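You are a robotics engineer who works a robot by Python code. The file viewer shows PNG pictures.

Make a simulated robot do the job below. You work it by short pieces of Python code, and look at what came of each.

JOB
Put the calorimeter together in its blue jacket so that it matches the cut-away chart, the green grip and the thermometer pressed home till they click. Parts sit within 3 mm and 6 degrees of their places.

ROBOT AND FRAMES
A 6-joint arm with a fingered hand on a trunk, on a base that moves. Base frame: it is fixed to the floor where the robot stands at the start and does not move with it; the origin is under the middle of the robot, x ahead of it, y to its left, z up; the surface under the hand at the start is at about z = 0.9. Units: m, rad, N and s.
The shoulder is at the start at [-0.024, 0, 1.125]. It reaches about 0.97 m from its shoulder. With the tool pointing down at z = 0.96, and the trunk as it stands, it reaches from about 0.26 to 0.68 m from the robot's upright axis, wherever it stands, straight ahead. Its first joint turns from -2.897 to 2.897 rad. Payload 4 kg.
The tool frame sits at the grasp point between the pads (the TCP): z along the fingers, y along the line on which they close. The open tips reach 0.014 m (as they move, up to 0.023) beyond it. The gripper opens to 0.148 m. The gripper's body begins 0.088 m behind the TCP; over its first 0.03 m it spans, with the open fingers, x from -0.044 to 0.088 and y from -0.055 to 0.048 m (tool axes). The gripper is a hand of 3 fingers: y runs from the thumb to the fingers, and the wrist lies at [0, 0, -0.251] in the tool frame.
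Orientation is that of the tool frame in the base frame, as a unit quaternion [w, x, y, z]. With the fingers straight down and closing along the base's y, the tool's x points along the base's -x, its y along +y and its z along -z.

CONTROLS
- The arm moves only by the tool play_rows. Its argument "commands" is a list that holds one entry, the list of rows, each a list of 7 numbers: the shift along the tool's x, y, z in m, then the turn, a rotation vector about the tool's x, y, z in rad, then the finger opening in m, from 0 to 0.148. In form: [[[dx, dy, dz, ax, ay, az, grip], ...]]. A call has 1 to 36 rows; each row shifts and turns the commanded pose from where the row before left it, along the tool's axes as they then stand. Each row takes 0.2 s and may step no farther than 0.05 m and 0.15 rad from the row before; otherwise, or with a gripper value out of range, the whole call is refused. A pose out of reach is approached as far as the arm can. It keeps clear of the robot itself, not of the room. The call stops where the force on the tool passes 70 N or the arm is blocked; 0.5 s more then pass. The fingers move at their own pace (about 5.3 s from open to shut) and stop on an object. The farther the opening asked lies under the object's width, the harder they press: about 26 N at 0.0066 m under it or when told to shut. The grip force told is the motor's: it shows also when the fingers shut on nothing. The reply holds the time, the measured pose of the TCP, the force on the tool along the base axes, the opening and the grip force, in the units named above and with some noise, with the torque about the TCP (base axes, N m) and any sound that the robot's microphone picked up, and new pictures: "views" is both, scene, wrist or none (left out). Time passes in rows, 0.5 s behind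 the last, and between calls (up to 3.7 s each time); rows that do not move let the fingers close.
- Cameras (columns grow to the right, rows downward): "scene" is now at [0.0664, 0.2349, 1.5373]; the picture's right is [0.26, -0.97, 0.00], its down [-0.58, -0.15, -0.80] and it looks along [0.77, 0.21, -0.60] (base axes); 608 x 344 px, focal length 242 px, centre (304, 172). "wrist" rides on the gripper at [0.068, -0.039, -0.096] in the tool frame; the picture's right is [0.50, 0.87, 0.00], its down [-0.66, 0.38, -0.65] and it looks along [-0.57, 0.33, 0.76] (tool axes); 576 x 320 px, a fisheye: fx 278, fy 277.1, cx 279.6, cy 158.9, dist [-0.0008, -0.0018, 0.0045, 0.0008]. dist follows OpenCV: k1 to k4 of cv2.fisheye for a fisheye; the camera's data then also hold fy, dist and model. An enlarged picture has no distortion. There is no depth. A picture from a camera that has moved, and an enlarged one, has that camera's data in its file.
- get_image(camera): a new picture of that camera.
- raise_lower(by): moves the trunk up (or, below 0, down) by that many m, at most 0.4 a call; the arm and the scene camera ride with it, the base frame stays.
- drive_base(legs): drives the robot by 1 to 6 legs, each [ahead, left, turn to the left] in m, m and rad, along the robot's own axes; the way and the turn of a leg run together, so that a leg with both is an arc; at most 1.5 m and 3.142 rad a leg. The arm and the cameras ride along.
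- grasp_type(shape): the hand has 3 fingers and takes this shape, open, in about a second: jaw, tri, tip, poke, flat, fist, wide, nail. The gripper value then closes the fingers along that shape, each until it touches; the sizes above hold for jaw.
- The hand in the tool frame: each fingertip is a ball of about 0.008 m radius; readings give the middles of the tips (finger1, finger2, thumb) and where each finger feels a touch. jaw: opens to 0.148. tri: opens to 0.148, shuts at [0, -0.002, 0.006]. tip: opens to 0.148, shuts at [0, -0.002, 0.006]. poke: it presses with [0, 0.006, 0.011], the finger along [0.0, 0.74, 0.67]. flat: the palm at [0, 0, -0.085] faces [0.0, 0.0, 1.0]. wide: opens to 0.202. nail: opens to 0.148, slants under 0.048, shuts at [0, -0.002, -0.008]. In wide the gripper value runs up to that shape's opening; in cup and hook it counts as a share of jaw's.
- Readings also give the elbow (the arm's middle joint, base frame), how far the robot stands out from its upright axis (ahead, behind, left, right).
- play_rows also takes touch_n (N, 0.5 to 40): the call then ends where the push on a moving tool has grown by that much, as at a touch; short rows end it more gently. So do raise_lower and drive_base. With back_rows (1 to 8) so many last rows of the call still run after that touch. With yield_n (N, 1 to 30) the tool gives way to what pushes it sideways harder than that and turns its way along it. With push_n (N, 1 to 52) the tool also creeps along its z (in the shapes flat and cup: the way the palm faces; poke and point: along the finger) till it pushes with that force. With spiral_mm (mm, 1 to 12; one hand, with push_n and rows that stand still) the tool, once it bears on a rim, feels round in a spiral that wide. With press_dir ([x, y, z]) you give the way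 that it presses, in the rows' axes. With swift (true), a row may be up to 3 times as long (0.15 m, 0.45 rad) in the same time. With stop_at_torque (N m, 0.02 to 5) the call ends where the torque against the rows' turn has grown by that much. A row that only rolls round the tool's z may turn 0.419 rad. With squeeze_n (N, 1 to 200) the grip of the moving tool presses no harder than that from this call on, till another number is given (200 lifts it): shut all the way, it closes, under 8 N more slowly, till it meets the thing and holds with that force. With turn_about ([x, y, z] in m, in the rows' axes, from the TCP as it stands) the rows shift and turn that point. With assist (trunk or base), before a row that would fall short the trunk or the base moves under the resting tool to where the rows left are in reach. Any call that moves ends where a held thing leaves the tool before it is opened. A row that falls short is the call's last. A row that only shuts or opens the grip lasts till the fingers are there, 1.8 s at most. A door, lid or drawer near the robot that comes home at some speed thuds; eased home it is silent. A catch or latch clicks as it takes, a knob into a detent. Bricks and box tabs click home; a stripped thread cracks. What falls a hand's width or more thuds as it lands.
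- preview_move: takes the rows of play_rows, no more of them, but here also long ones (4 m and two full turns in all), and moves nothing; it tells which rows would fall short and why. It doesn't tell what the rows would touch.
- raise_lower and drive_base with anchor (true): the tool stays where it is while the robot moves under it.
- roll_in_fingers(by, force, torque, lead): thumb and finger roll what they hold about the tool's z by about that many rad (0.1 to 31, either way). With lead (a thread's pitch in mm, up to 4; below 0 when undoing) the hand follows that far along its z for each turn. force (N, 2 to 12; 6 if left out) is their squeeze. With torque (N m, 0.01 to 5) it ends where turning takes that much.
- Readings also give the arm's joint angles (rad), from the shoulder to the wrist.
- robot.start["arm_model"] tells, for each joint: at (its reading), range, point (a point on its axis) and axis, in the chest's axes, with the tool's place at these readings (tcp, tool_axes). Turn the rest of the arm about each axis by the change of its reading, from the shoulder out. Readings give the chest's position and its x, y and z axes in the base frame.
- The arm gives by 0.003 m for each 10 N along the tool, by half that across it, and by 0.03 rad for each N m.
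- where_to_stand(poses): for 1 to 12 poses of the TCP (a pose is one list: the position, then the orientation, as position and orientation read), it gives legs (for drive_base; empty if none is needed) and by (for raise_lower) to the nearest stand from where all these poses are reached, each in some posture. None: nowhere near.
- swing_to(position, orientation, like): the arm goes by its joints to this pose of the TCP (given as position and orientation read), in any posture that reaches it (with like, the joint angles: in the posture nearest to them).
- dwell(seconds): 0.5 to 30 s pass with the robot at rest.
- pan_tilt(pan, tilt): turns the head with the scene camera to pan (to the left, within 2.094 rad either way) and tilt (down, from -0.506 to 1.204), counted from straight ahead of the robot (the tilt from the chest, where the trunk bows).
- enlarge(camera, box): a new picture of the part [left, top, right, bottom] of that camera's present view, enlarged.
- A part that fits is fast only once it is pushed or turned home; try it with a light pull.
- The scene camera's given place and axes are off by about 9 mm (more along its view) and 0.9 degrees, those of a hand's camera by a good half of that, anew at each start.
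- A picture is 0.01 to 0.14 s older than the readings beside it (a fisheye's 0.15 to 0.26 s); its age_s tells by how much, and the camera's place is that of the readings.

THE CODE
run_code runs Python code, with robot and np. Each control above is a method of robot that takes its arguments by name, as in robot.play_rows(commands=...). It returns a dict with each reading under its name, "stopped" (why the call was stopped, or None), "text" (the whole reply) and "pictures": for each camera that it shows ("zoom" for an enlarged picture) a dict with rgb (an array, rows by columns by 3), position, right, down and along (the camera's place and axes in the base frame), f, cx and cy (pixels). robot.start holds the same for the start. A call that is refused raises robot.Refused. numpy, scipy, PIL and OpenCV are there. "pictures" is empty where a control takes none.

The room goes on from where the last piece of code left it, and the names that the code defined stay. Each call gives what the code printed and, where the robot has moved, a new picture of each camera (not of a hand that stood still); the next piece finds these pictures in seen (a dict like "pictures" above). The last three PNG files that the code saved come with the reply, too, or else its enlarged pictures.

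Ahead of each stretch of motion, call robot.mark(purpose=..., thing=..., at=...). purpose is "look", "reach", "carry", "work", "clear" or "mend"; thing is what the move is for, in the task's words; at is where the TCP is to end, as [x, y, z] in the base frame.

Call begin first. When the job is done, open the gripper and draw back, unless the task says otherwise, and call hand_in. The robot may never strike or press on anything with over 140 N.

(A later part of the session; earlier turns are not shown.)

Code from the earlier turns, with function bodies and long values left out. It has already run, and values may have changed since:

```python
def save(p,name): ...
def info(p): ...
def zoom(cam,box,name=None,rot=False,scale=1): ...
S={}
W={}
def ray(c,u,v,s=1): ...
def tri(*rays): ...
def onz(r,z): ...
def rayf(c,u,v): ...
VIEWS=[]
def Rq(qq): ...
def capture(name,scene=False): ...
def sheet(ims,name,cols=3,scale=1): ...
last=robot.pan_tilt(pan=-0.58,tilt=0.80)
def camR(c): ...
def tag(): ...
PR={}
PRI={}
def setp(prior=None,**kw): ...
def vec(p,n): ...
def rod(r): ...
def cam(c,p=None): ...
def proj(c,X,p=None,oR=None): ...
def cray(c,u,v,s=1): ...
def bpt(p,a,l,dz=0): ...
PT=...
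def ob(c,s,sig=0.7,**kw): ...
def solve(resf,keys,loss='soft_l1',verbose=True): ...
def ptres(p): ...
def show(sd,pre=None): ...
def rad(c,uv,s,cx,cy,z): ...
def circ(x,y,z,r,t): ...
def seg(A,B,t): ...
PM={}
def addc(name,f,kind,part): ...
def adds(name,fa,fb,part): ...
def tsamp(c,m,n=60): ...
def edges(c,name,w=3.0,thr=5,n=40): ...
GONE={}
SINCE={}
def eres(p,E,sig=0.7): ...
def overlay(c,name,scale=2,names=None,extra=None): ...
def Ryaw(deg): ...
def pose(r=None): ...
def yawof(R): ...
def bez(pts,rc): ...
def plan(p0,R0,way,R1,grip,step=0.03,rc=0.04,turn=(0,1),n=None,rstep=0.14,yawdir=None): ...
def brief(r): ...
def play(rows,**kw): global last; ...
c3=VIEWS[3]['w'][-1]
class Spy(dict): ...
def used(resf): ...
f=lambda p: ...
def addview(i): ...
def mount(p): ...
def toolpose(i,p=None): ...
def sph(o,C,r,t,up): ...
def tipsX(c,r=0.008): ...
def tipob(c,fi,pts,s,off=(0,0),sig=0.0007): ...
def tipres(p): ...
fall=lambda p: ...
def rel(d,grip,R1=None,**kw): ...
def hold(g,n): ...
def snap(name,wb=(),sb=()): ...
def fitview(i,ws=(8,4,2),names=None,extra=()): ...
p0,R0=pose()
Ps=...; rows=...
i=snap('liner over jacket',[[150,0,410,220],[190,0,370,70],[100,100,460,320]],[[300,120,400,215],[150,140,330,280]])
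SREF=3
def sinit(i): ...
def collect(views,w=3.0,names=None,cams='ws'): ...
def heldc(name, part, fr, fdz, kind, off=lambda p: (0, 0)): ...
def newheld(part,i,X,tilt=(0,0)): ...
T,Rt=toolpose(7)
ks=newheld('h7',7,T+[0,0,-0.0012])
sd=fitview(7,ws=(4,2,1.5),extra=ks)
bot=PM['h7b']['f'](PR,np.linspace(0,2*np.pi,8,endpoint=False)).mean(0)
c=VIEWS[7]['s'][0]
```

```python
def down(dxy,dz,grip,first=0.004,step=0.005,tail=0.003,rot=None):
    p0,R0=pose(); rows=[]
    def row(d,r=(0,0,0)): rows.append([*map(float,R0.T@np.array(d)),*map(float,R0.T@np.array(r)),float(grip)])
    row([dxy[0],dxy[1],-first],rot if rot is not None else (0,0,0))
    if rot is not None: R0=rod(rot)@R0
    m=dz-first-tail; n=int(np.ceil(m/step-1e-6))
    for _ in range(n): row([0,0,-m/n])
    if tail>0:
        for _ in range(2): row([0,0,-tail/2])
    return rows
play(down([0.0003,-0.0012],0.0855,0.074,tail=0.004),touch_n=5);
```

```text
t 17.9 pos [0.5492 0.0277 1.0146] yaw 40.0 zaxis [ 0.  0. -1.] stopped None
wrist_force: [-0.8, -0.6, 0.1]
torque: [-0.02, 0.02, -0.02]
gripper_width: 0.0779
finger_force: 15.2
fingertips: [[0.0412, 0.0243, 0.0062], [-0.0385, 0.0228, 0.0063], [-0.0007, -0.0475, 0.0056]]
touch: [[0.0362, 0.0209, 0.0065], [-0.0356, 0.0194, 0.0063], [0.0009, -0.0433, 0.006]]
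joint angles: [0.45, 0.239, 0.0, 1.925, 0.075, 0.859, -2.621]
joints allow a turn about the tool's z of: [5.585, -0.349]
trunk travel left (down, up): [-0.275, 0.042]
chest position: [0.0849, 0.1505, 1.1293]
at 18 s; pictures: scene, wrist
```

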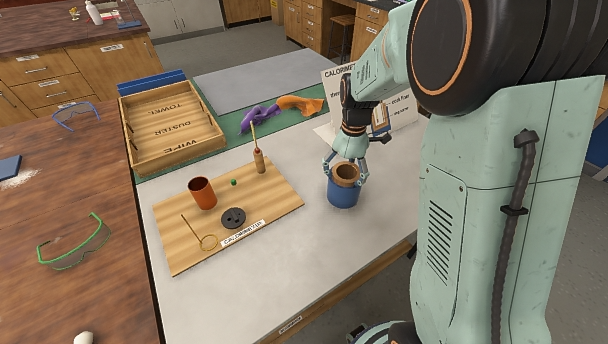

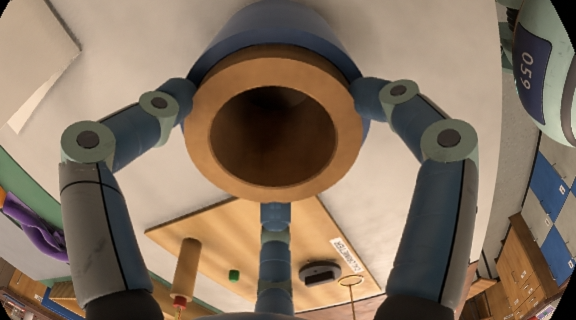

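```python
robot.mark(purpose='clear',thing='cork liner',at=[0.549,0.028,1.06])
play(hold(0.094,1))
robot.mark(purpose='reach',thing='copper can',at=[0.6968,0.4228,1.0037])
p0,R0=pose()
rows,Ps,Rs=plan(p0,R0,[[p0[0],p0[1],1.075],[0.6968,0.4228,1.065],[0.6968,0.4228,1.0037]],Ryaw(40),lambda u:0.094 if u<0.3 else 0.074,rc=[0.035,0.035],step=0.034)
print(len(rows),robot.preview_move(commands=[rows])['text'])
play(rows+hold(0.074,1))
def snap(name,wb=(),sb=()):
    v={'name':name,'pos':np.array(last['position']),'R':Rq(last['orientation']),'read':{k:x for k,x in last.items() if k!='pictures'},'w':[zoom('wrist',b_) for b_ in wb],'s':[zoom('scene',b_) for b_ in sb]}
    VIEWS.append(v); tag(); i=len(VIEWS)-1; addview(i); sinit(i); return i
SREF=7
i=snap('at can',[[150,0,410,220],[300,0,576,200]],[[315,140,375,212],[150,140,330,280]])
fitview(i,ws=(6,3,2))
overlay(VIEWS[i]['w'][0],'z1.png',1.5); c=VIEWS[i]['s'][0]; overlay(c,'z2.png',extra=[circ(PR['jx'],PR['jy'],1.0132,0.0422,np.linspace(0,6.28,50))]);
```

```text
t 18.9 pos [0.5492 0.0277 1.0145] yaw 40.0 zaxis [ 0.0007 -0.0019 -1.    ] stopped None
wrist_force: [0.4, 0.0, 0.1]
mean force: [-0.11, 0.14, 0.4]
torque: [0.0, -0.04, 0.03]
gripper_width: 0.0932
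finger_force: 0.0
fingertips: [[0.0478, 0.028, 0.0059], [-0.0479, 0.0277, 0.0059], [0.0001, -0.0545, 0.0052]]
joint angles: [0.45, 0.239, 0.0, 1.925, 0.075, 0.859, -2.621]
joints allow a turn about the tool's z of: [5.585, -0.349]
trunk travel left (down, up): [-0.275, 0.042]
chest position: [0.0849, 0.1505, 1.1292]
19 every row is in reach
fingertips at the last pose, as now bent (base frame): [[0.643, 0.412, 0.997], [0.717, 0.473, 0.997], [0.733, 0.379, 0.997]]
t 23.1 pos [0.6979 0.4229 1.0028] yaw 40.0 zaxis [ 0.  0. -1.] stopped None
wrist_force: [-0.2, 0.0, -0.2]
torque: [0.0, 0.0, 0.01]
gripper_width: 0.0743
finger_force: 0.1
fingertips: [[0.0393, 0.0222, 0.0057], [-0.0392, 0.0224, 0.0053], [-0.0001, -0.045, 0.0055]]
joint angles: [-0.298, 0.721, 0.0, 1.096, -0.044, 1.199, -1.813]
joints allow a turn about the tool's z of: [4.712, -1.047]
trunk travel left (down, up): [-0.275, 0.042]
chest position: [0.0848, 0.1505, 1.1292]
rms 0.4966543731251951 505
view 8 true TCP [0.6957 0.4226 1.0051] minus read [-0.0022 -0.0003  0.0023] z axis [ 0.0021 -0.0034 -1.    ] yaw 40.10 ['CD', 'L1L2', 'L2L4', 'L3L1', 'L4L3', 'cb', 'co', 'ro', 'vb', 'vh', 'vo']
at 23 s; pictures: scene, wrist, z1.png, z2.png
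```

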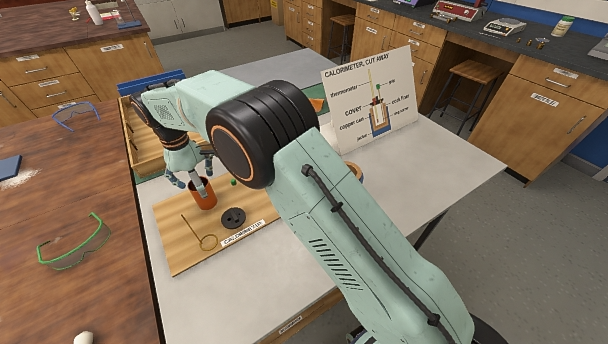

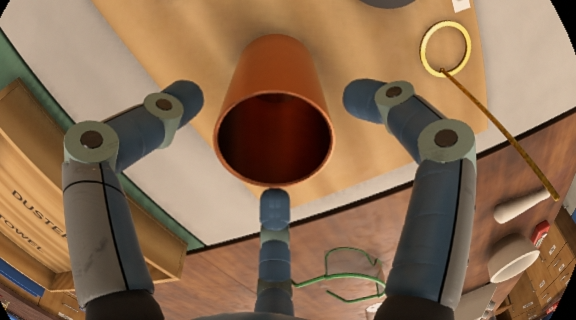

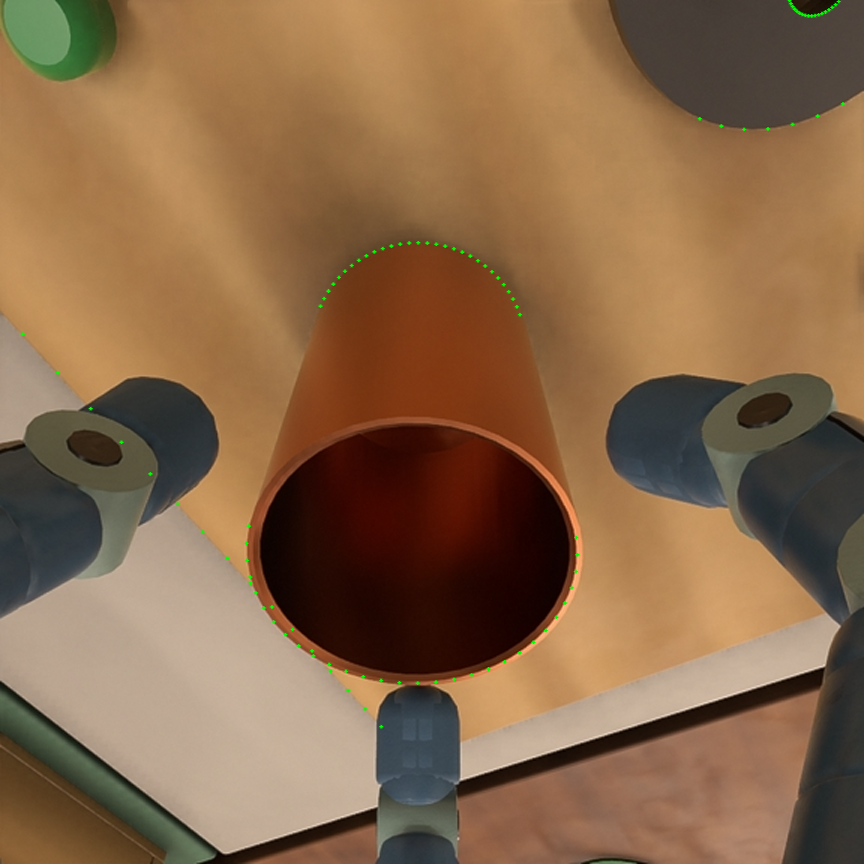

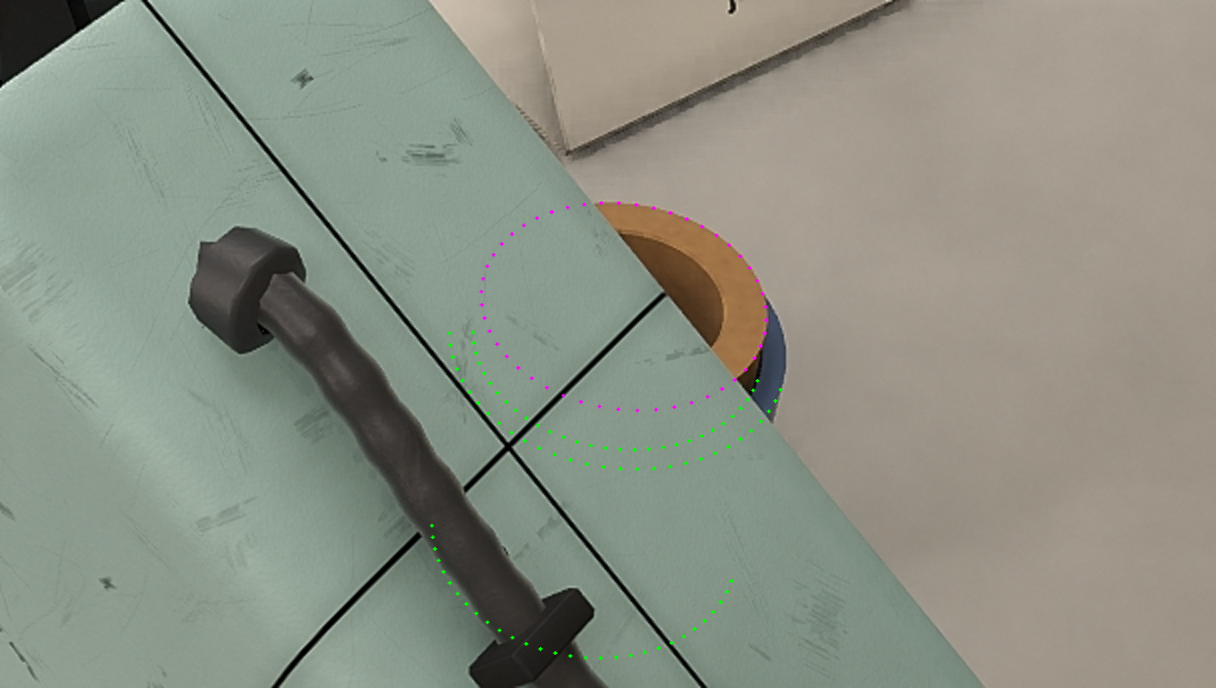

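```python
rows=rel([0.0005,0.0008,-0.001],0.047,n=2)+hold(0.047,4)
play(rows,squeeze_n=16)
GONE['can']=len(VIEWS)
i=snap('can held',[[150,0,410,220],[410,10,490,90],[420,40,570,210],[330,0,440,20],[150,0,260,20]],[[150,140,260,280]])
fitview(i,ws=(6,3,2))
X=[PT['rodtop'](PR),PT['rodbase'](PR),PT['grip'](PR)]
overlay(VIEWS[i]['w'][1],'z1.png',1.5,extra=X); overlay(VIEWS[i]['w'][2],'z2.png',1.5,extra=X); overlay(VIEWS[i]['w'][4],'z3.png',1.5,extra=X);
```

```text
t 24.9 pos [0.6982 0.4221 1.0024] yaw 40.0 zaxis [ 0.0007 -0.0019 -1.    ] stopped None
wrist_force: [0.3, 0.1, 0.4]
mean force: [-0.17, 0.11, -0.05]
torque: [0.01, 0.0, -0.01]
gripper_width: 0.0539
finger_force: 15.6
fingertips: [[0.0291, 0.017, 0.006], [-0.0303, 0.0161, 0.0047], [0.0003, -0.0329, 0.0052]]
touch: [[0.0242, 0.0144, 0.005], [-0.0255, 0.0142, 0.0051], [-0.0016, -0.0279, 0.0049]]
joint angles: [-0.297, 0.723, 0.0, 1.094, -0.044, 1.199, -1.815]
joints allow a turn about the tool's z of: [4.712, -1.047]
trunk travel left (down, up): [-0.275, 0.042]
chest position: [0.0849, 0.1505, 1.1292]
rms 0.5351256817105604 494
view 9 true TCP [0.6972 0.4219 1.0022] minus read [-0.001  -0.0002 -0.0002] z axis [-0.0053  0.0027 -1.    ] yaw 40.18 ['CD', 'L1L2', 'L2L4', 'L3L1', 'L4L3', 'ro', 'vb', 'vh', 'vo']
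at 25 s; pictures: scene, wrist, z1.png, z2.png, z3.png
```

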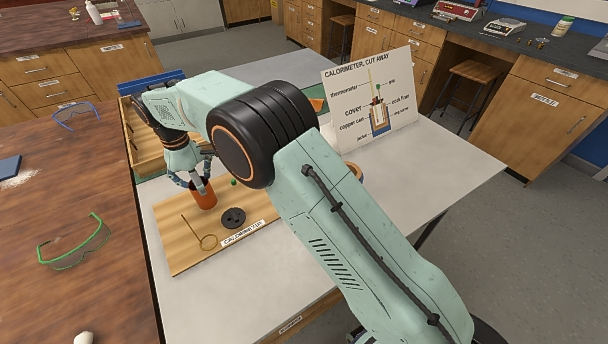

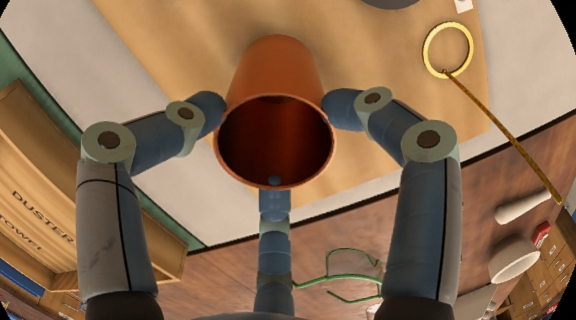

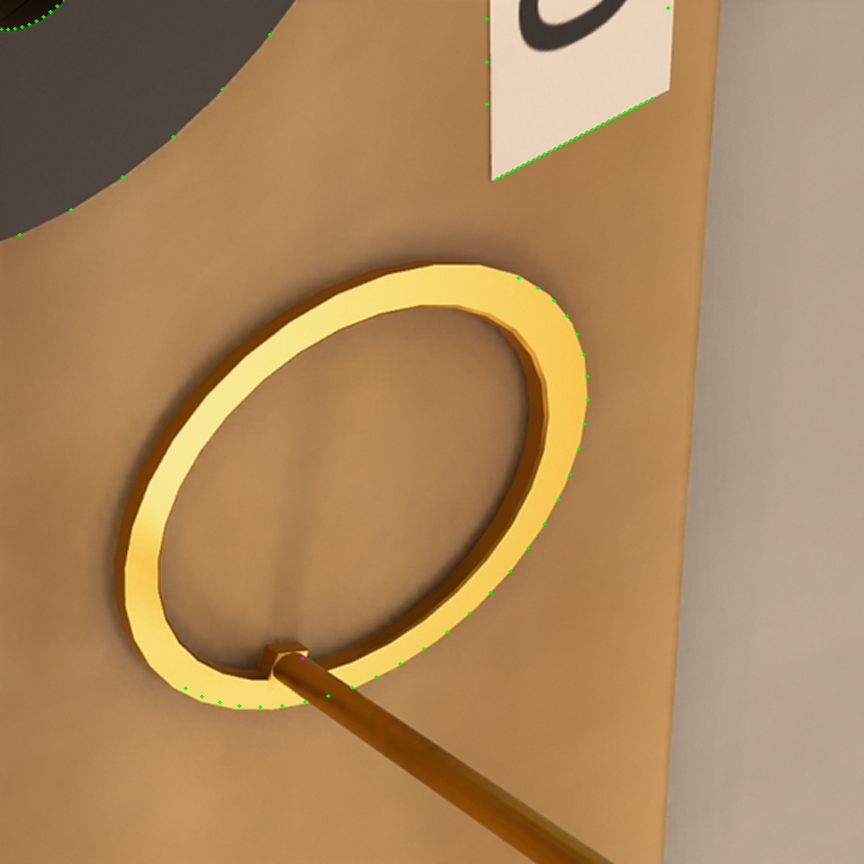

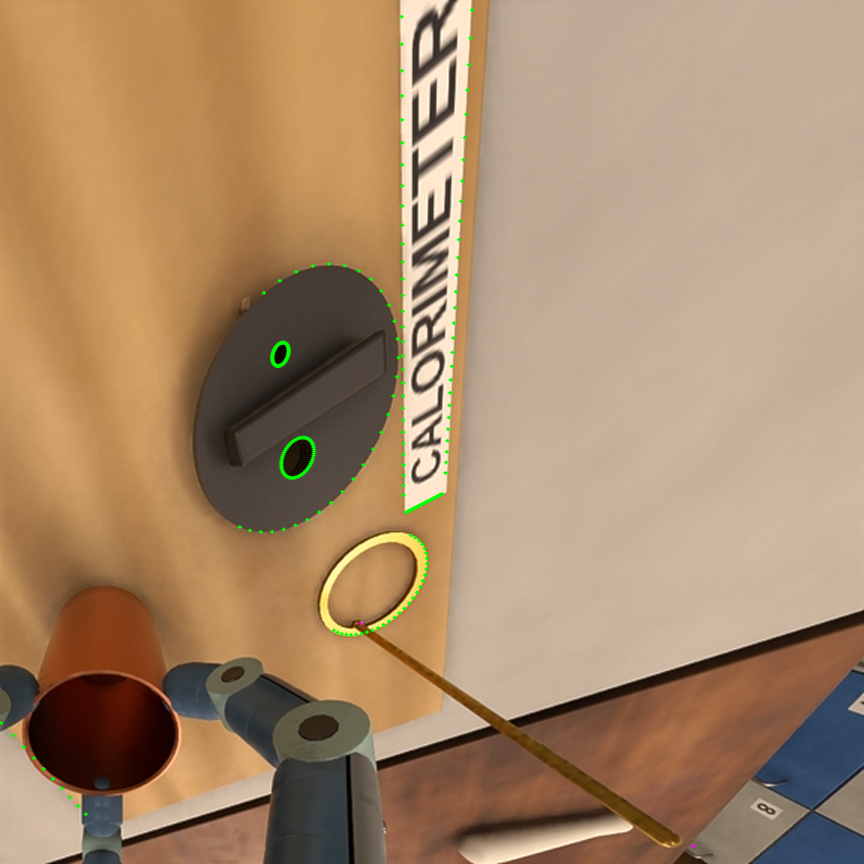

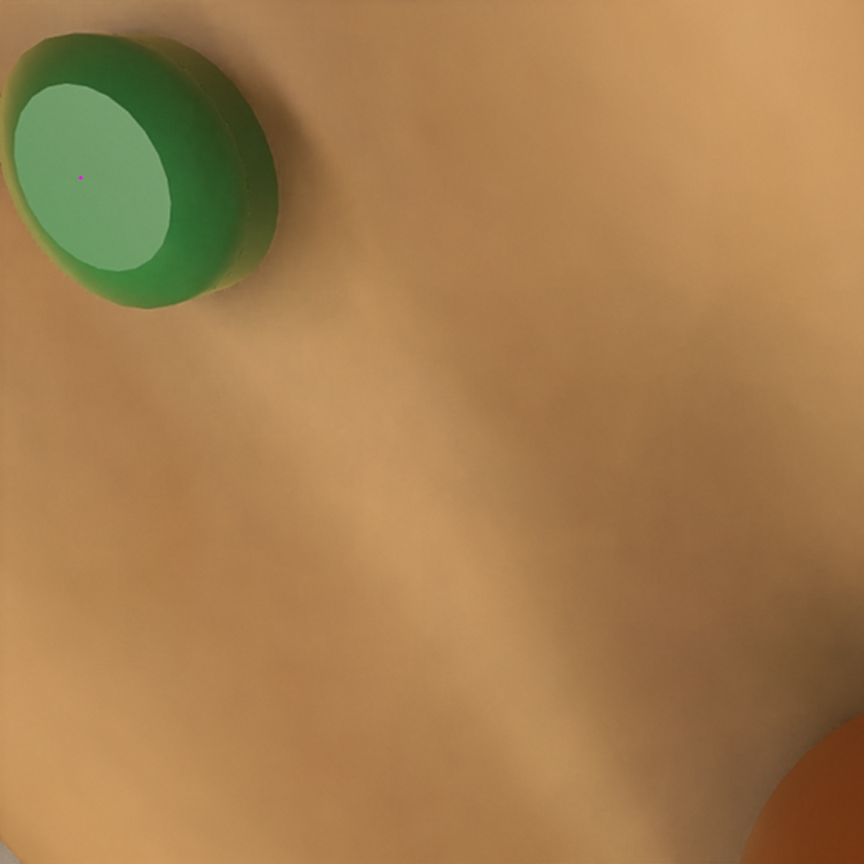

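```python
ob(VIEWS[9]['w'][1],1.5,2.0,rodbase=(289,664)); ob(VIEWS[9]['w'][2],1.5,1.5,rodtop=(675,842)); ob(VIEWS[9]['w'][4],1.5,2.0,grip=(93,177))
robot.mark(purpose='carry',thing='copper can',at=[0.5495,0.028,1.026])
p0,R0=pose()
rows,Ps,Rs=plan(p0,R0,[[p0[0],p0[1],1.12],[0.5500,0.0278,1.145],[0.5500,0.0278,1.115]],R0,0.047,rc=[0.09,0.028],step=0.032)
print(len(rows),robot.preview_move(commands=[rows])['text'])
play(rows+hold(0.047,3))
i=snap('can over liner',[[150,0,410,220],[190,0,370,120],[100,100,460,320]],[[305,120,390,212],[150,140,330,280]])
GONE['ji']=8
setp(None,l2x=PR['jx'],l2y=PR['jy'],l2z=1.0132); SINCE['l2']=8
addc('l2o',lambda p:(p['l2x'],p['l2y'],p['l2z'],p['linro']),'near','l2'); addc('l2i',lambda p:(p['l2x'],p['l2y'],p['l2z'],p['linri']),'near','l2')
fitview(i,ws=(5,3,2))
T,Rt=toolpose(i)
ks=newheld('h10',i,T+[0,0,-0.001])
heldc('h10o','h10',lambda p:p['canro'],lambda p:0,'far'); heldc('h10b','h10',lambda p:p['canro'],lambda p:p['bz']-p['canz'],'near')
sd=fitview(i,ws=(5,2,1.5),extra=ks+['l2x','l2y','l2z']); show(sd,('h10','l2'))
bot=PM['h10b']['f'](PR,np.linspace(0,2*np.pi,8,endpoint=False)).mean(0); print('bottom',bot,'jacket',PT['jack'](PR))
overlay(VIEWS[i]['w'][0],'z1.png',1.5);overlay(VIEWS[i]['w'][1],'z3.png',1.5); c=VIEWS[i]['s'][0]; overlay(c,'z2.png',2.4);
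```

```text
20 every row is in reach
fingertips at the last pose, as now bent (base frame): [[0.517, 0.022, 1.109], [0.563, 0.06, 1.109], [0.572, 0.002, 1.109]]
t 29.6 pos [0.5508 0.0283 1.1141] yaw 40.0 zaxis [ 0.0007 -0.0019 -1.    ] stopped None
wrist_force: [-1.3, 0.1, -0.7]
mean force: [0.2, -0.33, -1.38]
torque: [0.01, 0.0, 0.02]
gripper_width: 0.0536
finger_force: 16.4
fingertips: [[0.0291, 0.017, 0.006], [-0.0303, 0.0161, 0.0047], [0.0003, -0.0329, 0.0052]]
touch: [[0.0255, 0.0138, 0.0046], [-0.0265, 0.0134, 0.0053], [-0.0009, -0.0278, 0.0046]]
joint angles: [0.461, 0.119, 0.0, 1.78, 0.063, 1.124, -2.609]
joints allow a turn about the tool's z of: [5.585, -0.349]
trunk travel left (down, up): [-0.275, 0.042]
chest position: [0.0849, 0.1505, 1.1292]
rms 0.5797884552719959 790
view 10 true TCP [0.55   0.0295 1.1147] minus read [-0.0008  0.0012  0.0006] z axis [ 0.0021 -0.0052 -1.    ] yaw 40.03 ['CD', 'L1L2', 'L2L4', 'L3L1', 'L4L3', 'jb', 'jo2', 'l2i', 'l2o', 'ro', 'vb', 'vh', 'vo']
rms 0.369942155203637 1026
view 10 true TCP [0.5505 0.0289 1.1138] minus read [-0.0003  0.0006 -0.0003] z axis [ 0.0004 -0.002  -1.    ] yaw 40.08 ['CD', 'L1L2', 'L2L4', 'L3L1', 'L4L3', 'h10b', 'h10o', 'jb', 'jo2', 'l2i', 'l2o', 'ro', 'vb', 'vh', 'vo']
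l2x 0.5494±0.0001; l2y 0.0276±0.0001; l2z 1.0128±0.0002; h10x 0.5507±0.0002; h10y 0.0301±0.0003; h10z 1.1123±0.0002; h10a -0.0012±0.0027; h10b 0.0115±0.0017
bottom [0.5497 0.03   1.0191] jacket [0.549  0.0281 0.997 ]
at 30 s; pictures: scene, wrist, z1.png, z3.png, z2.png
```

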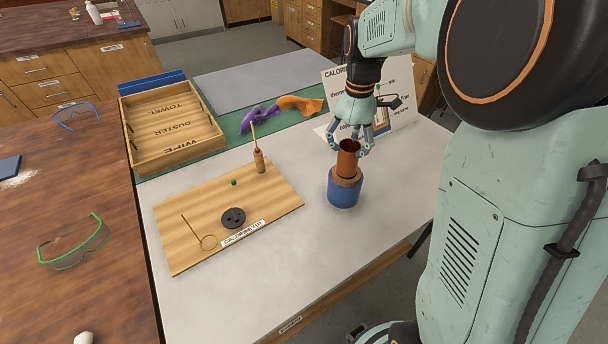

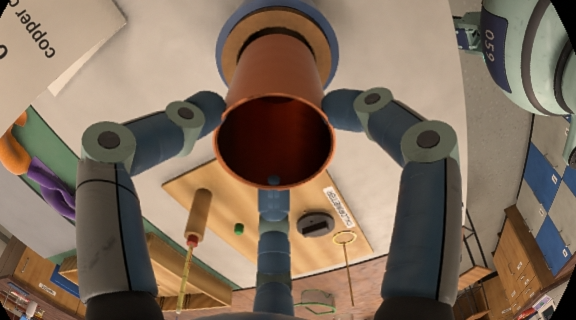

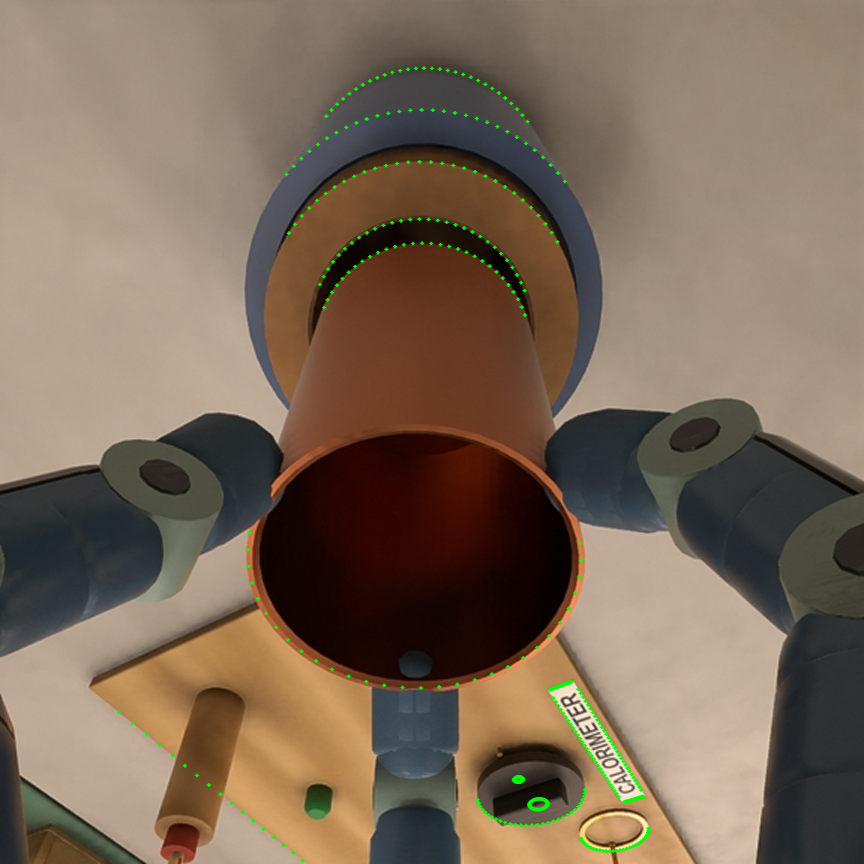

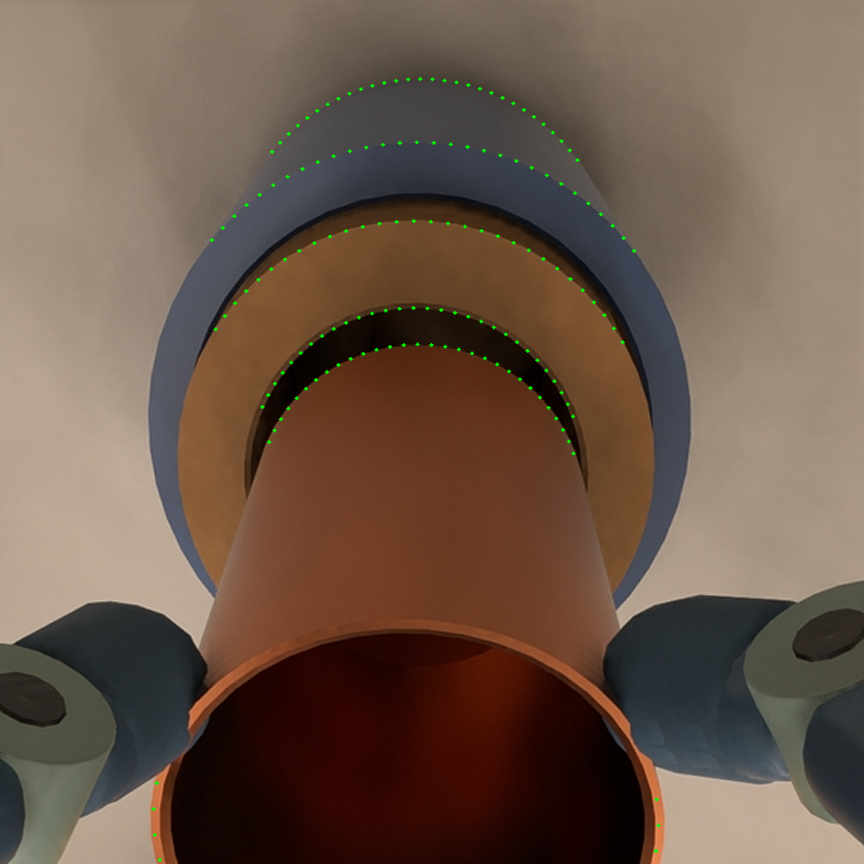

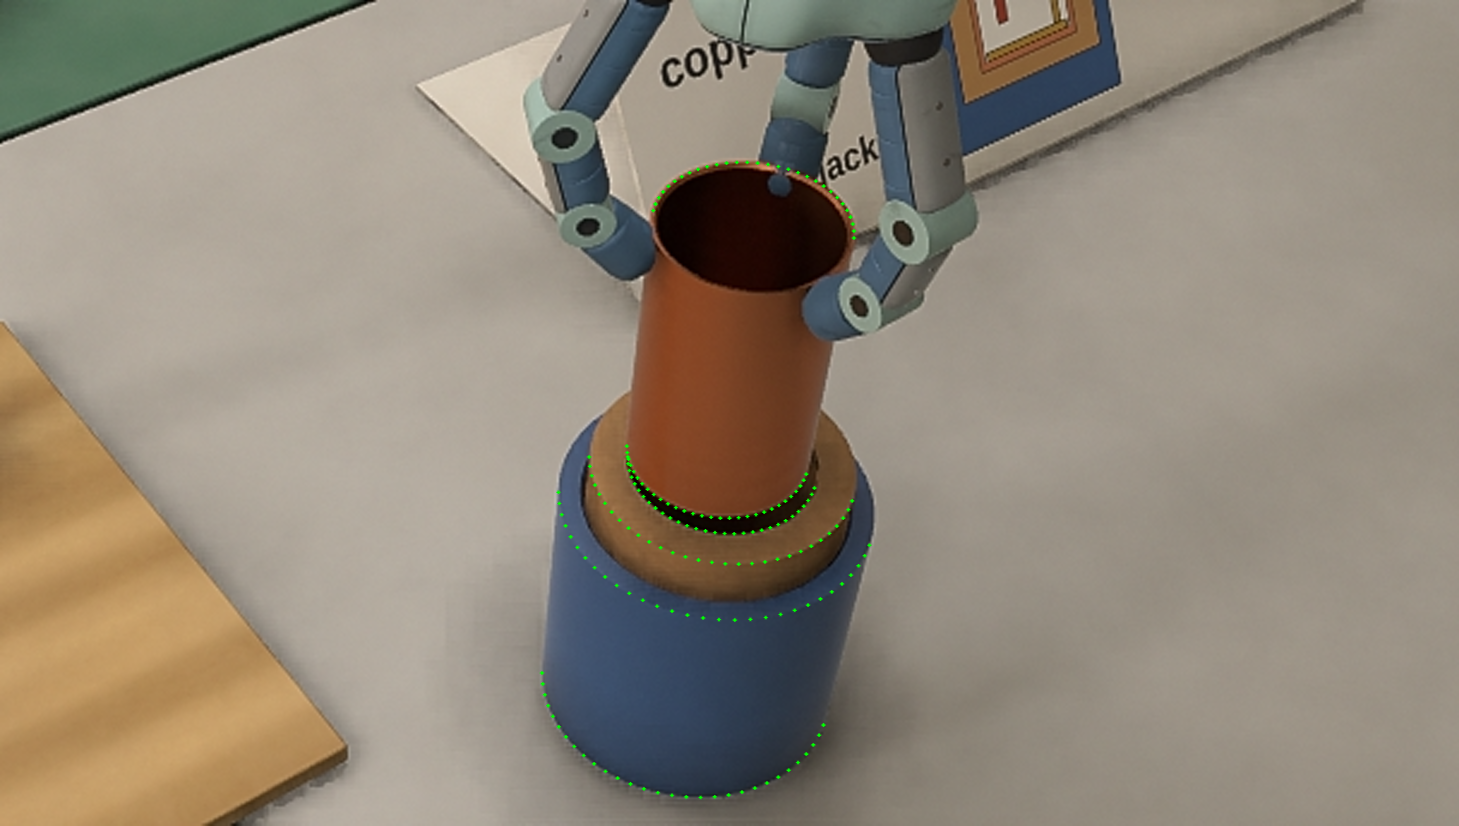

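```python
play(down([-0.0011,-0.0022],0.089,0.047,first=0.002,tail=0.004,rot=(0,-0.008,0)),touch_n=5);
```

```text
t 34.3 pos [0.5497 0.0257 1.0274] yaw 40.0 zaxis [ 0.  0. -1.] stopped stopped in row 20: the force on the tool changed by as much as was asked; the commanded pose now lies on the row's line, as far along as the tool got
wrist_force: [0.1, -0.3, 1.0]
torque: [0.03, 0.03, 0.0]
gripper_width: 0.054
finger_force: 16.3
fingertips: [[0.0291, 0.017, 0.006], [-0.0303, 0.0161, 0.0047], [0.0003, -0.0329, 0.0052]]
touch: [[0.0244, 0.0139, 0.0062], [-0.0263, 0.0139, 0.0066], [-0.0007, -0.0282, 0.0043]]
joint angles: [0.456, 0.218, 0.0, 1.908, 0.075, 0.897, -2.623]
joints allow a turn about the tool's z of: [5.585, -0.349]
trunk travel left (down, up): [-0.275, 0.042]
chest position: [0.0848, 0.1505, 1.1292]
stopped in row 20: the force on the tool changed by as much as was asked; the commanded pose now lies on the row's line, as far along as the tool got
at 34 s; pictures: scene, wrist
```

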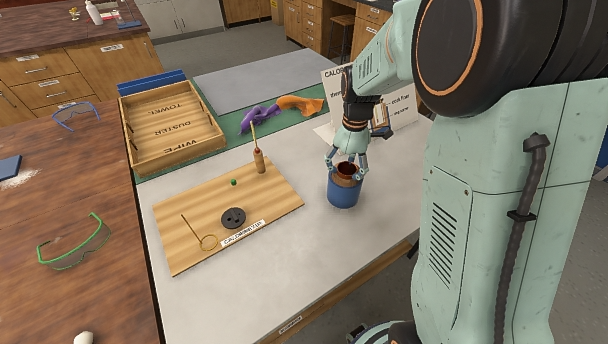

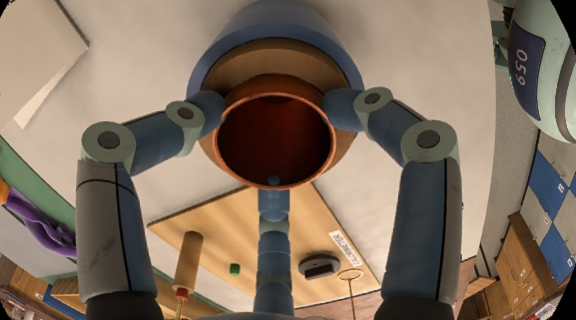

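```python
addc('gt',lambda p:(p['grx'],p['gry'],p['grz'],p['grtr']),'all','grip'); setp(0.001,grtr=0.0057)
for w in (3,2):
    E=collect([0,2,3,4,6,7,8,9,10],w)
    sd=solve(fall,used(fall))
show(sd)
print('rod az',np.degrees(np.arctan2(PR['rody']-PR['ringy'],PR['rodx']-PR['ringx'])),np.hypot(PR['rody']-PR['ringy'],PR['rodx']-PR['ringx']))
print('hole az',np.degrees(np.arctan2(PR['holey']-PR['covy'],PR['holex']-PR['covx'])),np.hypot(PR['holey']-PR['covy'],PR['holex']-PR['covx']),np.hypot(PR['bigy']-PR['covy'],PR['bigx']-PR['covx']))
print('peg',tri(cray(S['stir'],1075,471,2),cray(W['stir'],35,157,1.75),cray(c3,863,637,2)))
for i in [0,2,3,4,6,7,8,9,10]:
    T,Rt=toolpose(i); print(i,T,T-VIEWS[i]['pos'],Rt[:,2],VIEWS[i]['R'][:,2])
overlay(VIEWS[9]['w'][1],'z1.png',1.5,extra=[PT['rodbase'](PR)]);
```

```text
rms 0.6205961282329143 9996
rms 0.4833826687605782 10182
wt0 0.0031±0.0003; wr0 0.0027±0.0014; wt1 0.0022±0.0006; wr1 -0.0018±0.0016; wt2 -0.0037±0.0007; wr2 0.0037±0.0015; st0 -0.0060±0.0009; sr0 -0.0261±0.0006; st1 -0.0031±0.0009; sr1 -0.0139±0.0013; st2 0.0030±0.0012; sr2 0.0042±0.0012; bx 0.6643±0.0006; by 0.3682±0.0006; bz 0.9086±0.0011; ba 0.1565±0.0017; bw 0.1985±0.0004; bd 0.1291±0.0003; lx0 -0.1240±0.0003; lx1 -0.1081±0.0002; ly0 -0.0648±0.0002; ly1 0.0651±0.0002; rodx 0.5642±0.0006; rody 0.4625±0.0007; rodz 1.0530±0.0010; holex 0.6038±0.0005; holey 0.3457±0.0005; covz 0.9233±0.0011; canx 0.6968±0.0006; cany 0.4241±0.0007; canz 1.0020±0.0010; linx 0.6675±0.0005; liny 0.2473±0.0005; linz 0.9995±0.0010; thx 0.7577±0.0014; thy 0.2317±0.0006; colz 1.0084±0.0014; thz 1.1151±0.0012; grx 0.7396±0.0006; gry 0.3325±0.0006; grz 0.9257±0.0011; jx 0.5490±0.0006; jy 0.0279±0.0006; jz 0.9967±0.0010; jro 0.0508±0.0001; jri 0.0436±0.0001; linro 0.0423±0.0001; linri 0.0299±0.0001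; canro 0.0285±0.0001; covx 0.6006±0.0005; covy 0.3644±0.0006; covr 0.0349±0.0001; ringx 0.5596±0.0006; ringy 0.4444±0.0006; ringr 0.0239±0.0001; bigx 0.5987±0.0005; bigy 0.3762±0.0006; bigr 0.0061±0.0000; holer 0.0026±0.0000; tz 0.9000±0.0011; tipr 0.0090±0.0002; tipdz 0.0002±0.0007; h7x 0.5490±0.0006; h7y 0.0291±0.0006; h7z 1.0963±0.0010; h7a 0.0019±0.0006; h7b 0.0051±0.0009; l2x 0.5494±0.0006; l2y 0.0274±0.0006; l2z 1.0126±0.0010; h10x 0.5512±0.0006; h10y 0.0300±0.0006; h10z 1.1124±0.0010; h10a -0.0029±0.0019; h10b 0.0167±0.0013; grtr 0.0061±0.0000
rod az 75.63917233803605 0.01864447222031646
hole az -80.3881541573516 0.019004599788786512 0.011936500909251592
peg (array([0.6105, 0.3293, 0.914 ]), [0.0003, 0.0004, 0.0002])
0 [0.3249 0.1164 1.234 ] [-0.0007 -0.0003  0.0002] [ 0.001  -0.0003 -1.    ] [ 0.  0. -1.]
2 [0.4441 0.321  1.234 ] [-0.0001  0.0007  0.0002] [ 0.0006 -0.0021 -1.    ] [ 0.002   0.0001 -1.    ]
3 [0.6655 0.2458 1.0435] [-0.      0.      0.0004] [-0.0056  0.0039 -1.    ] [-0.0019 -0.0007 -1.    ]
4 [0.6675 0.2479 1.0032] [-0.      0.0003  0.0018] [-0.0006 -0.0015 -1.    ] [ 0.0007 -0.0019 -1.    ]
6 [0.667  0.2481 1.0016] [-0.0005  0.0006  0.0002] [ 0.0011 -0.0019 -1.    ] [ 0.0007 -0.0019 -1.    ]
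7 [0.5487 0.0294 1.0983] [-0.0011  0.0007  0.0004] [ 0.0007 -0.0019 -1.    ] [ 0.  0. -1.]
8 [0.6963 0.4234 1.0047] [-0.0016  0.0005  0.0019] [ 0.0015 -0.004  -1.    ] [ 0.  0. -1.]
9 [0.6977 0.4225 1.0029] [-0.0005  0.0004  0.0005] [-0.0004  0.0015 -1.    ] [ 0.0007 -0.0019 -1.    ]
10 [0.5505 0.0287 1.1135] [-0.0003  0.0004 -0.0006] [ 0.0004 -0.0012 -1.    ] [ 0.0007 -0.0019 -1.    ]
at 34 s; pictures: z1.png
```

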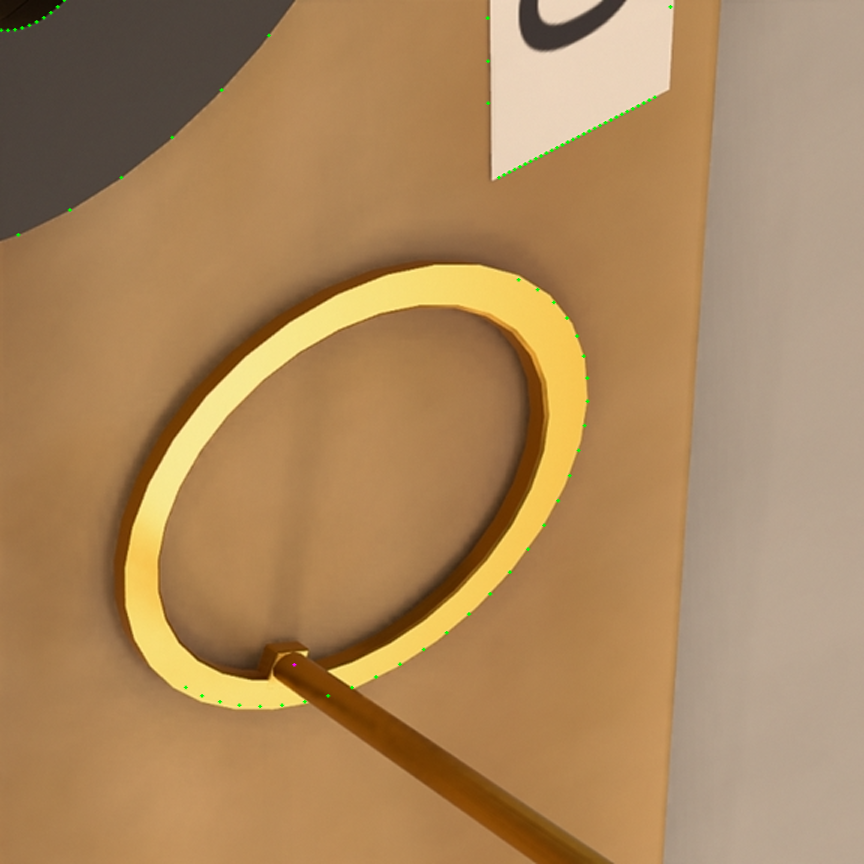

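```python
robot.mark(purpose='clear',thing='copper can',at=[0.5497,0.026,1.08])
play(hold(0.067,1))
tg=[0.5646,0.4620,1.044]
robot.mark(purpose='reach',thing='ring stirrer',at=tg)
p0,R0=pose()
rows,Ps,Rs=plan(p0,R0,[[p0[0],p0[1],1.09],[tg[0],tg[1],1.105],tg],Ryaw(95),lambda u:0.067 if u<0.25 else 0.018,rc=[0.04,0.03],step=0.034,turn=(0.12,0.85))
print(len(rows),robot.preview_move(commands=[rows])['text'])
play(rows+hold(0.018,2))
i=snap('at rod',[[150,0,410,220],[230,90,330,190],[60,0,260,120]],[[150,140,260,280],[160,195,210,235]])
fitview(i,ws=(6,3,2))
X=[PT['rodtop'](PR),PT['rodbase'](PR)]
overlay(VIEWS[i]['w'][0],'z1.png',1.5,extra=X); c=VIEWS[i]['w'][1]; overlay(c,'z3.png',1.5,extra=X+tipsX(c,0.009)); c=VIEWS[i]['s'][1]; overlay(c,'z2.png',extra=X+tipsX(c,0.009));
```

```text
t 35.6 pos [0.5497 0.0257 1.0272] yaw 40.0 zaxis [ 0.  0. -1.] stopped None
wrist_force: [-0.4, -0.2, 0.7]
mean force: [0.09, 0.12, 0.59]
torque: [-0.01, -0.02, -0.01]
gripper_width: 0.0687
finger_force: 0.1
fingertips: [[0.0371, 0.0211, 0.0058], [-0.0379, 0.0223, 0.006], [0.0006, -0.0413, 0.0066]]
joint angles: [0.456, 0.218, 0.0, 1.909, 0.073, 0.895, -2.621]
joints allow a turn about the tool's z of: [5.585, -0.349]
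trunk travel left (down, up): [-0.275, 0.042]
chest position: [0.0849, 0.1505, 1.1292]
19 every row is in reach
fingertips at the last pose, as now bent (base frame): [[0.547, 0.423, 1.039], [0.54, 0.498, 1.039], [0.606, 0.465, 1.039]]
t 40.0 pos [0.5652 0.4631 1.0444] yaw 95.1 zaxis [ 0.0069  0.0046 -1.    ] stopped None
wrist_force: [0.0, -0.3, -0.1]
mean force: [-0.04, -0.08, -0.05]
torque: [-0.02, -0.01, -0.01]
gripper_width: 0.0176
finger_force: 0.1
fingertips: [[0.0156, 0.01, 0.0065], [-0.0149, 0.0083, 0.0054], [0.0003, -0.0167, 0.0059]]
joint angles: [-0.478, 0.412, 0.0, 1.545, -0.07, 1.061, -2.578]
joints allow a turn about the tool's z of: [5.585, -0.349]
trunk travel left (down, up): [-0.275, 0.042]
chest position: [0.0849, 0.1506, 1.1292]
rms 0.4449626493396402 211
view 11 true TCP [0.5646 0.4631 1.0437] minus read [-0.0006  0.     -0.0007] z axis [ 0.0078  0.0047 -1.    ] yaw 95.21 ['CD', 'L1L2', 'L2L4', 'L3L1', 'L4L3', 'ro', 'vb', 'vh', 'vo']
at 40 s; pictures: scene, wrist, z1.png, z3.png, z2.png
```

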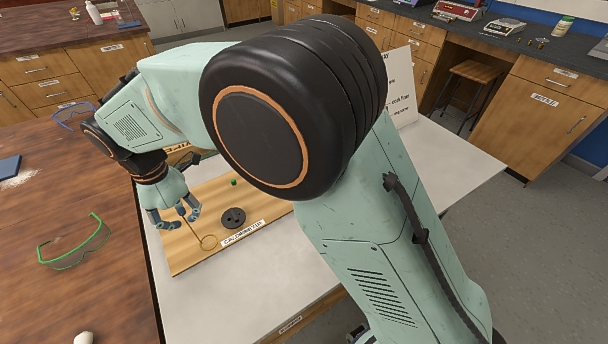

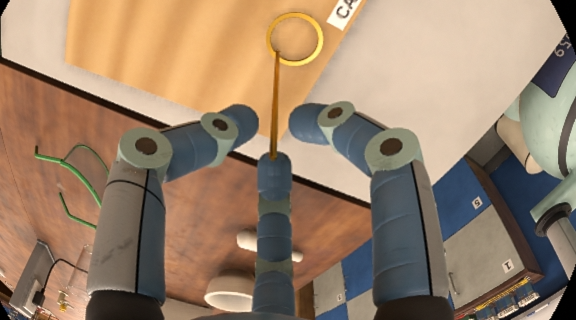

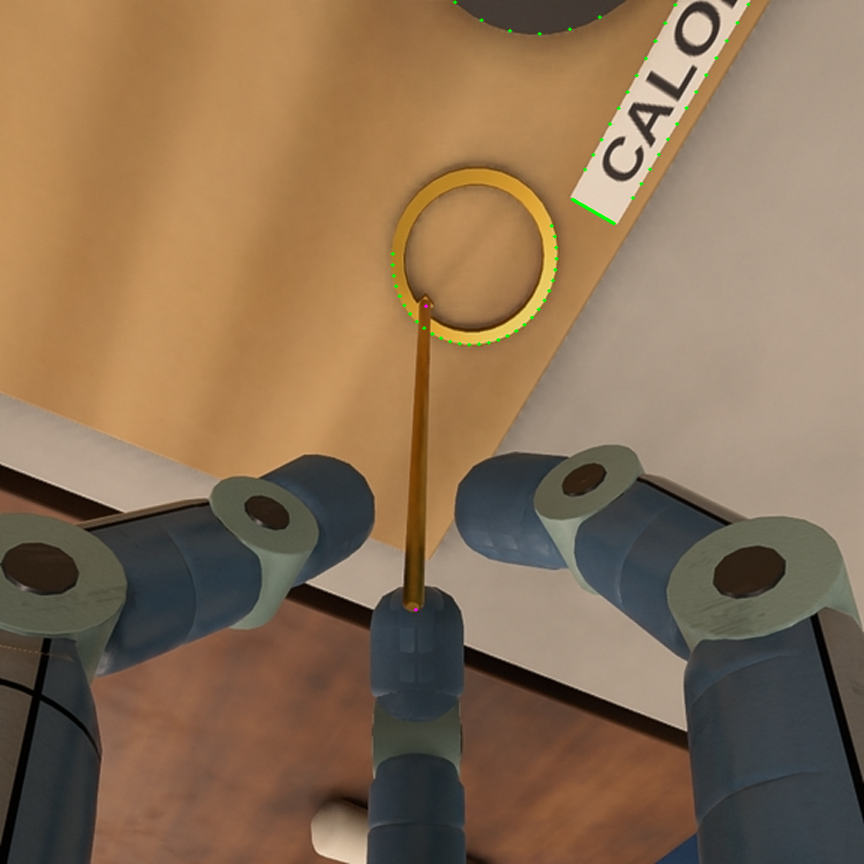

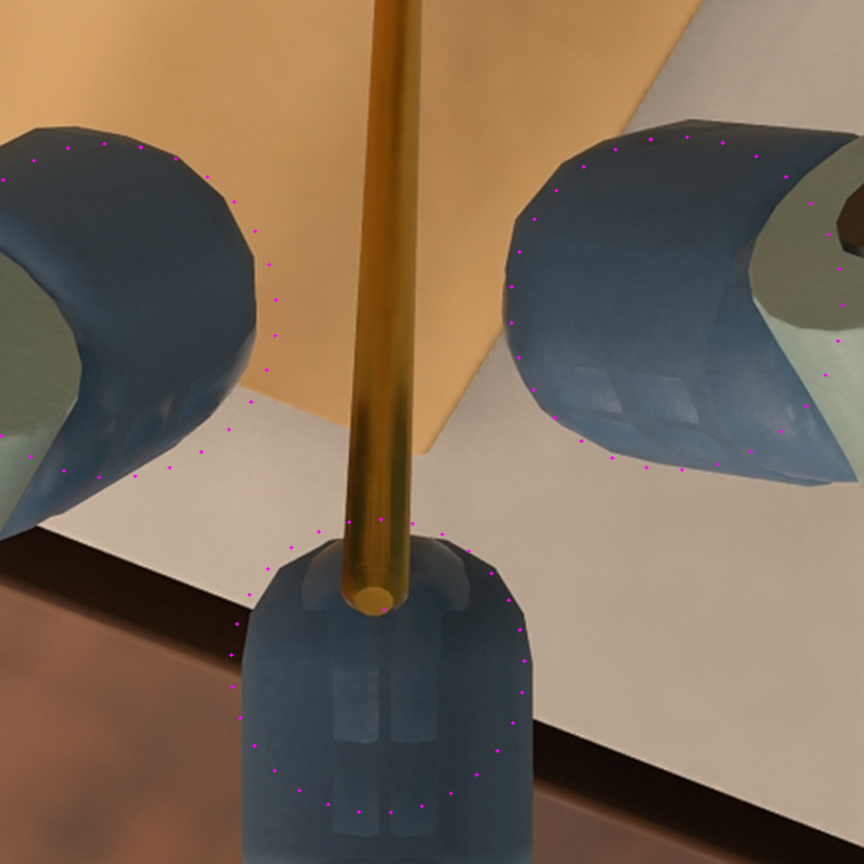

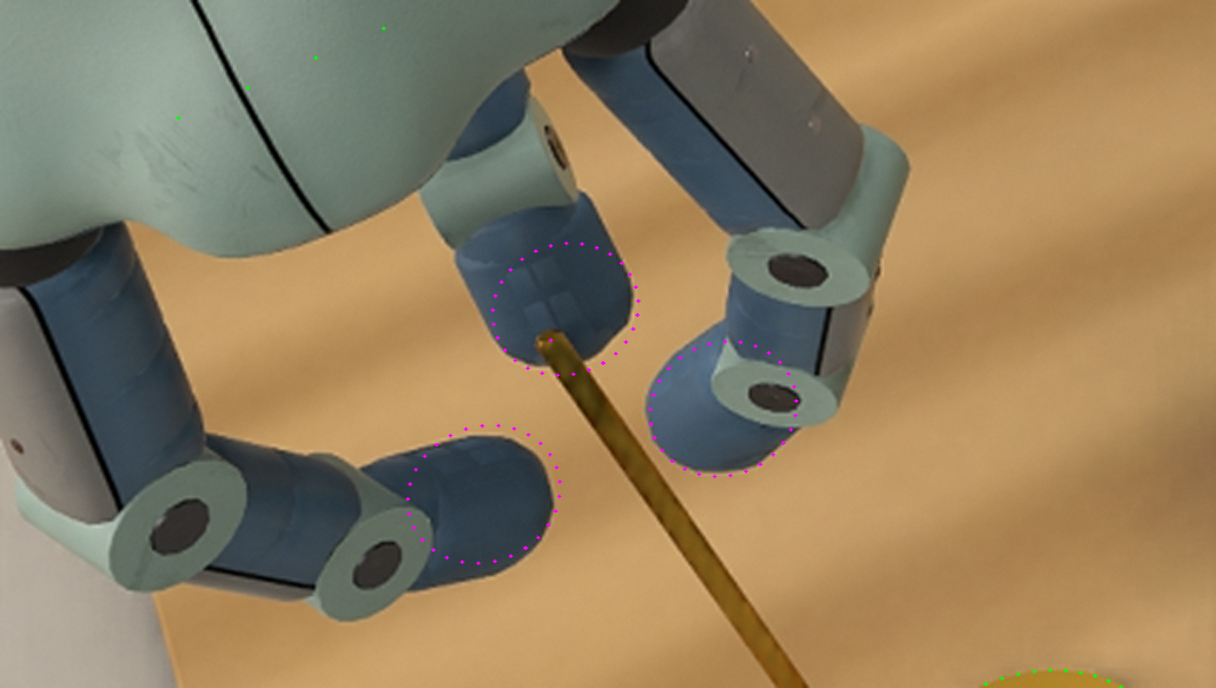

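```python
ob(VIEWS[11]['w'][1],1.5,2.0,rodtop=(374,600)); ob(VIEWS[11]['s'][1],2,1.0,rodtop=(547,340))
rows=rel([0.0,-0.0004,0.0],0.0,R1=Ryaw(95),n=1)+hold(0.0,4)
play(rows,squeeze_n=16)
GONE['stir']=len(VIEWS)
i=snap('rod held',[[150,0,410,220],[230,90,330,190],[60,0,260,120]],[[150,140,260,280],[160,195,225,255]])
fitview(i,ws=(6,3,2))
X=[PT['rodtop'](PR),PT['rodbase'](PR),PM['ro']['f'](PR,np.linspace(0,6.28,40))]
overlay(VIEWS[i]['w'][0],'z1.png',1.5,extra=X); c=VIEWS[i]['w'][1]; overlay(c,'z3.png',1.5,extra=X); c=VIEWS[i]['s'][1]; overlay(c,'z2.png',extra=X);
```

```text
t 41.5 pos [0.5661 0.4623 1.0435] yaw 95.1 zaxis [ 0.0016 -0.0042 -1.    ] stopped None
wrist_force: [0.4, 0.0, 0.5]
mean force: [-0.04, -0.08, 0.17]
torque: [0.02, 0.0, -0.02]
gripper_width: 0.0008
finger_force: 16.2
fingertips: [[0.005, 0.0021, 0.0057], [-0.0069, 0.0045, 0.0049], [0.0, -0.0057, 0.0041]]
touch: [[0.0, 0.0012, 0.0053], [-0.0026, 0.002, 0.0041], [-0.0014, -0.0006, 0.0057]]
joint angles: [-0.478, 0.415, 0.0, 1.538, -0.075, 1.072, -2.576]
joints allow a turn about the tool's z of: [5.585, -0.349]
trunk travel left (down, up): [-0.275, 0.042]
chest position: [0.0849, 0.1505, 1.1292]
rms 0.40186111864573 274
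view 12 true TCP [0.5655 0.4618 1.0454] minus read [-0.0006 -0.0005  0.0019] z axis [ 0.0061 -0.0035 -1.    ] yaw 95.13 ['CD', 'L1L2', 'L2L4', 'L3L1', 'L4L3', 'vb', 'vh', 'vo']
at 41 s; pictures: scene, wrist, z1.png, z3.png, z2.png
```

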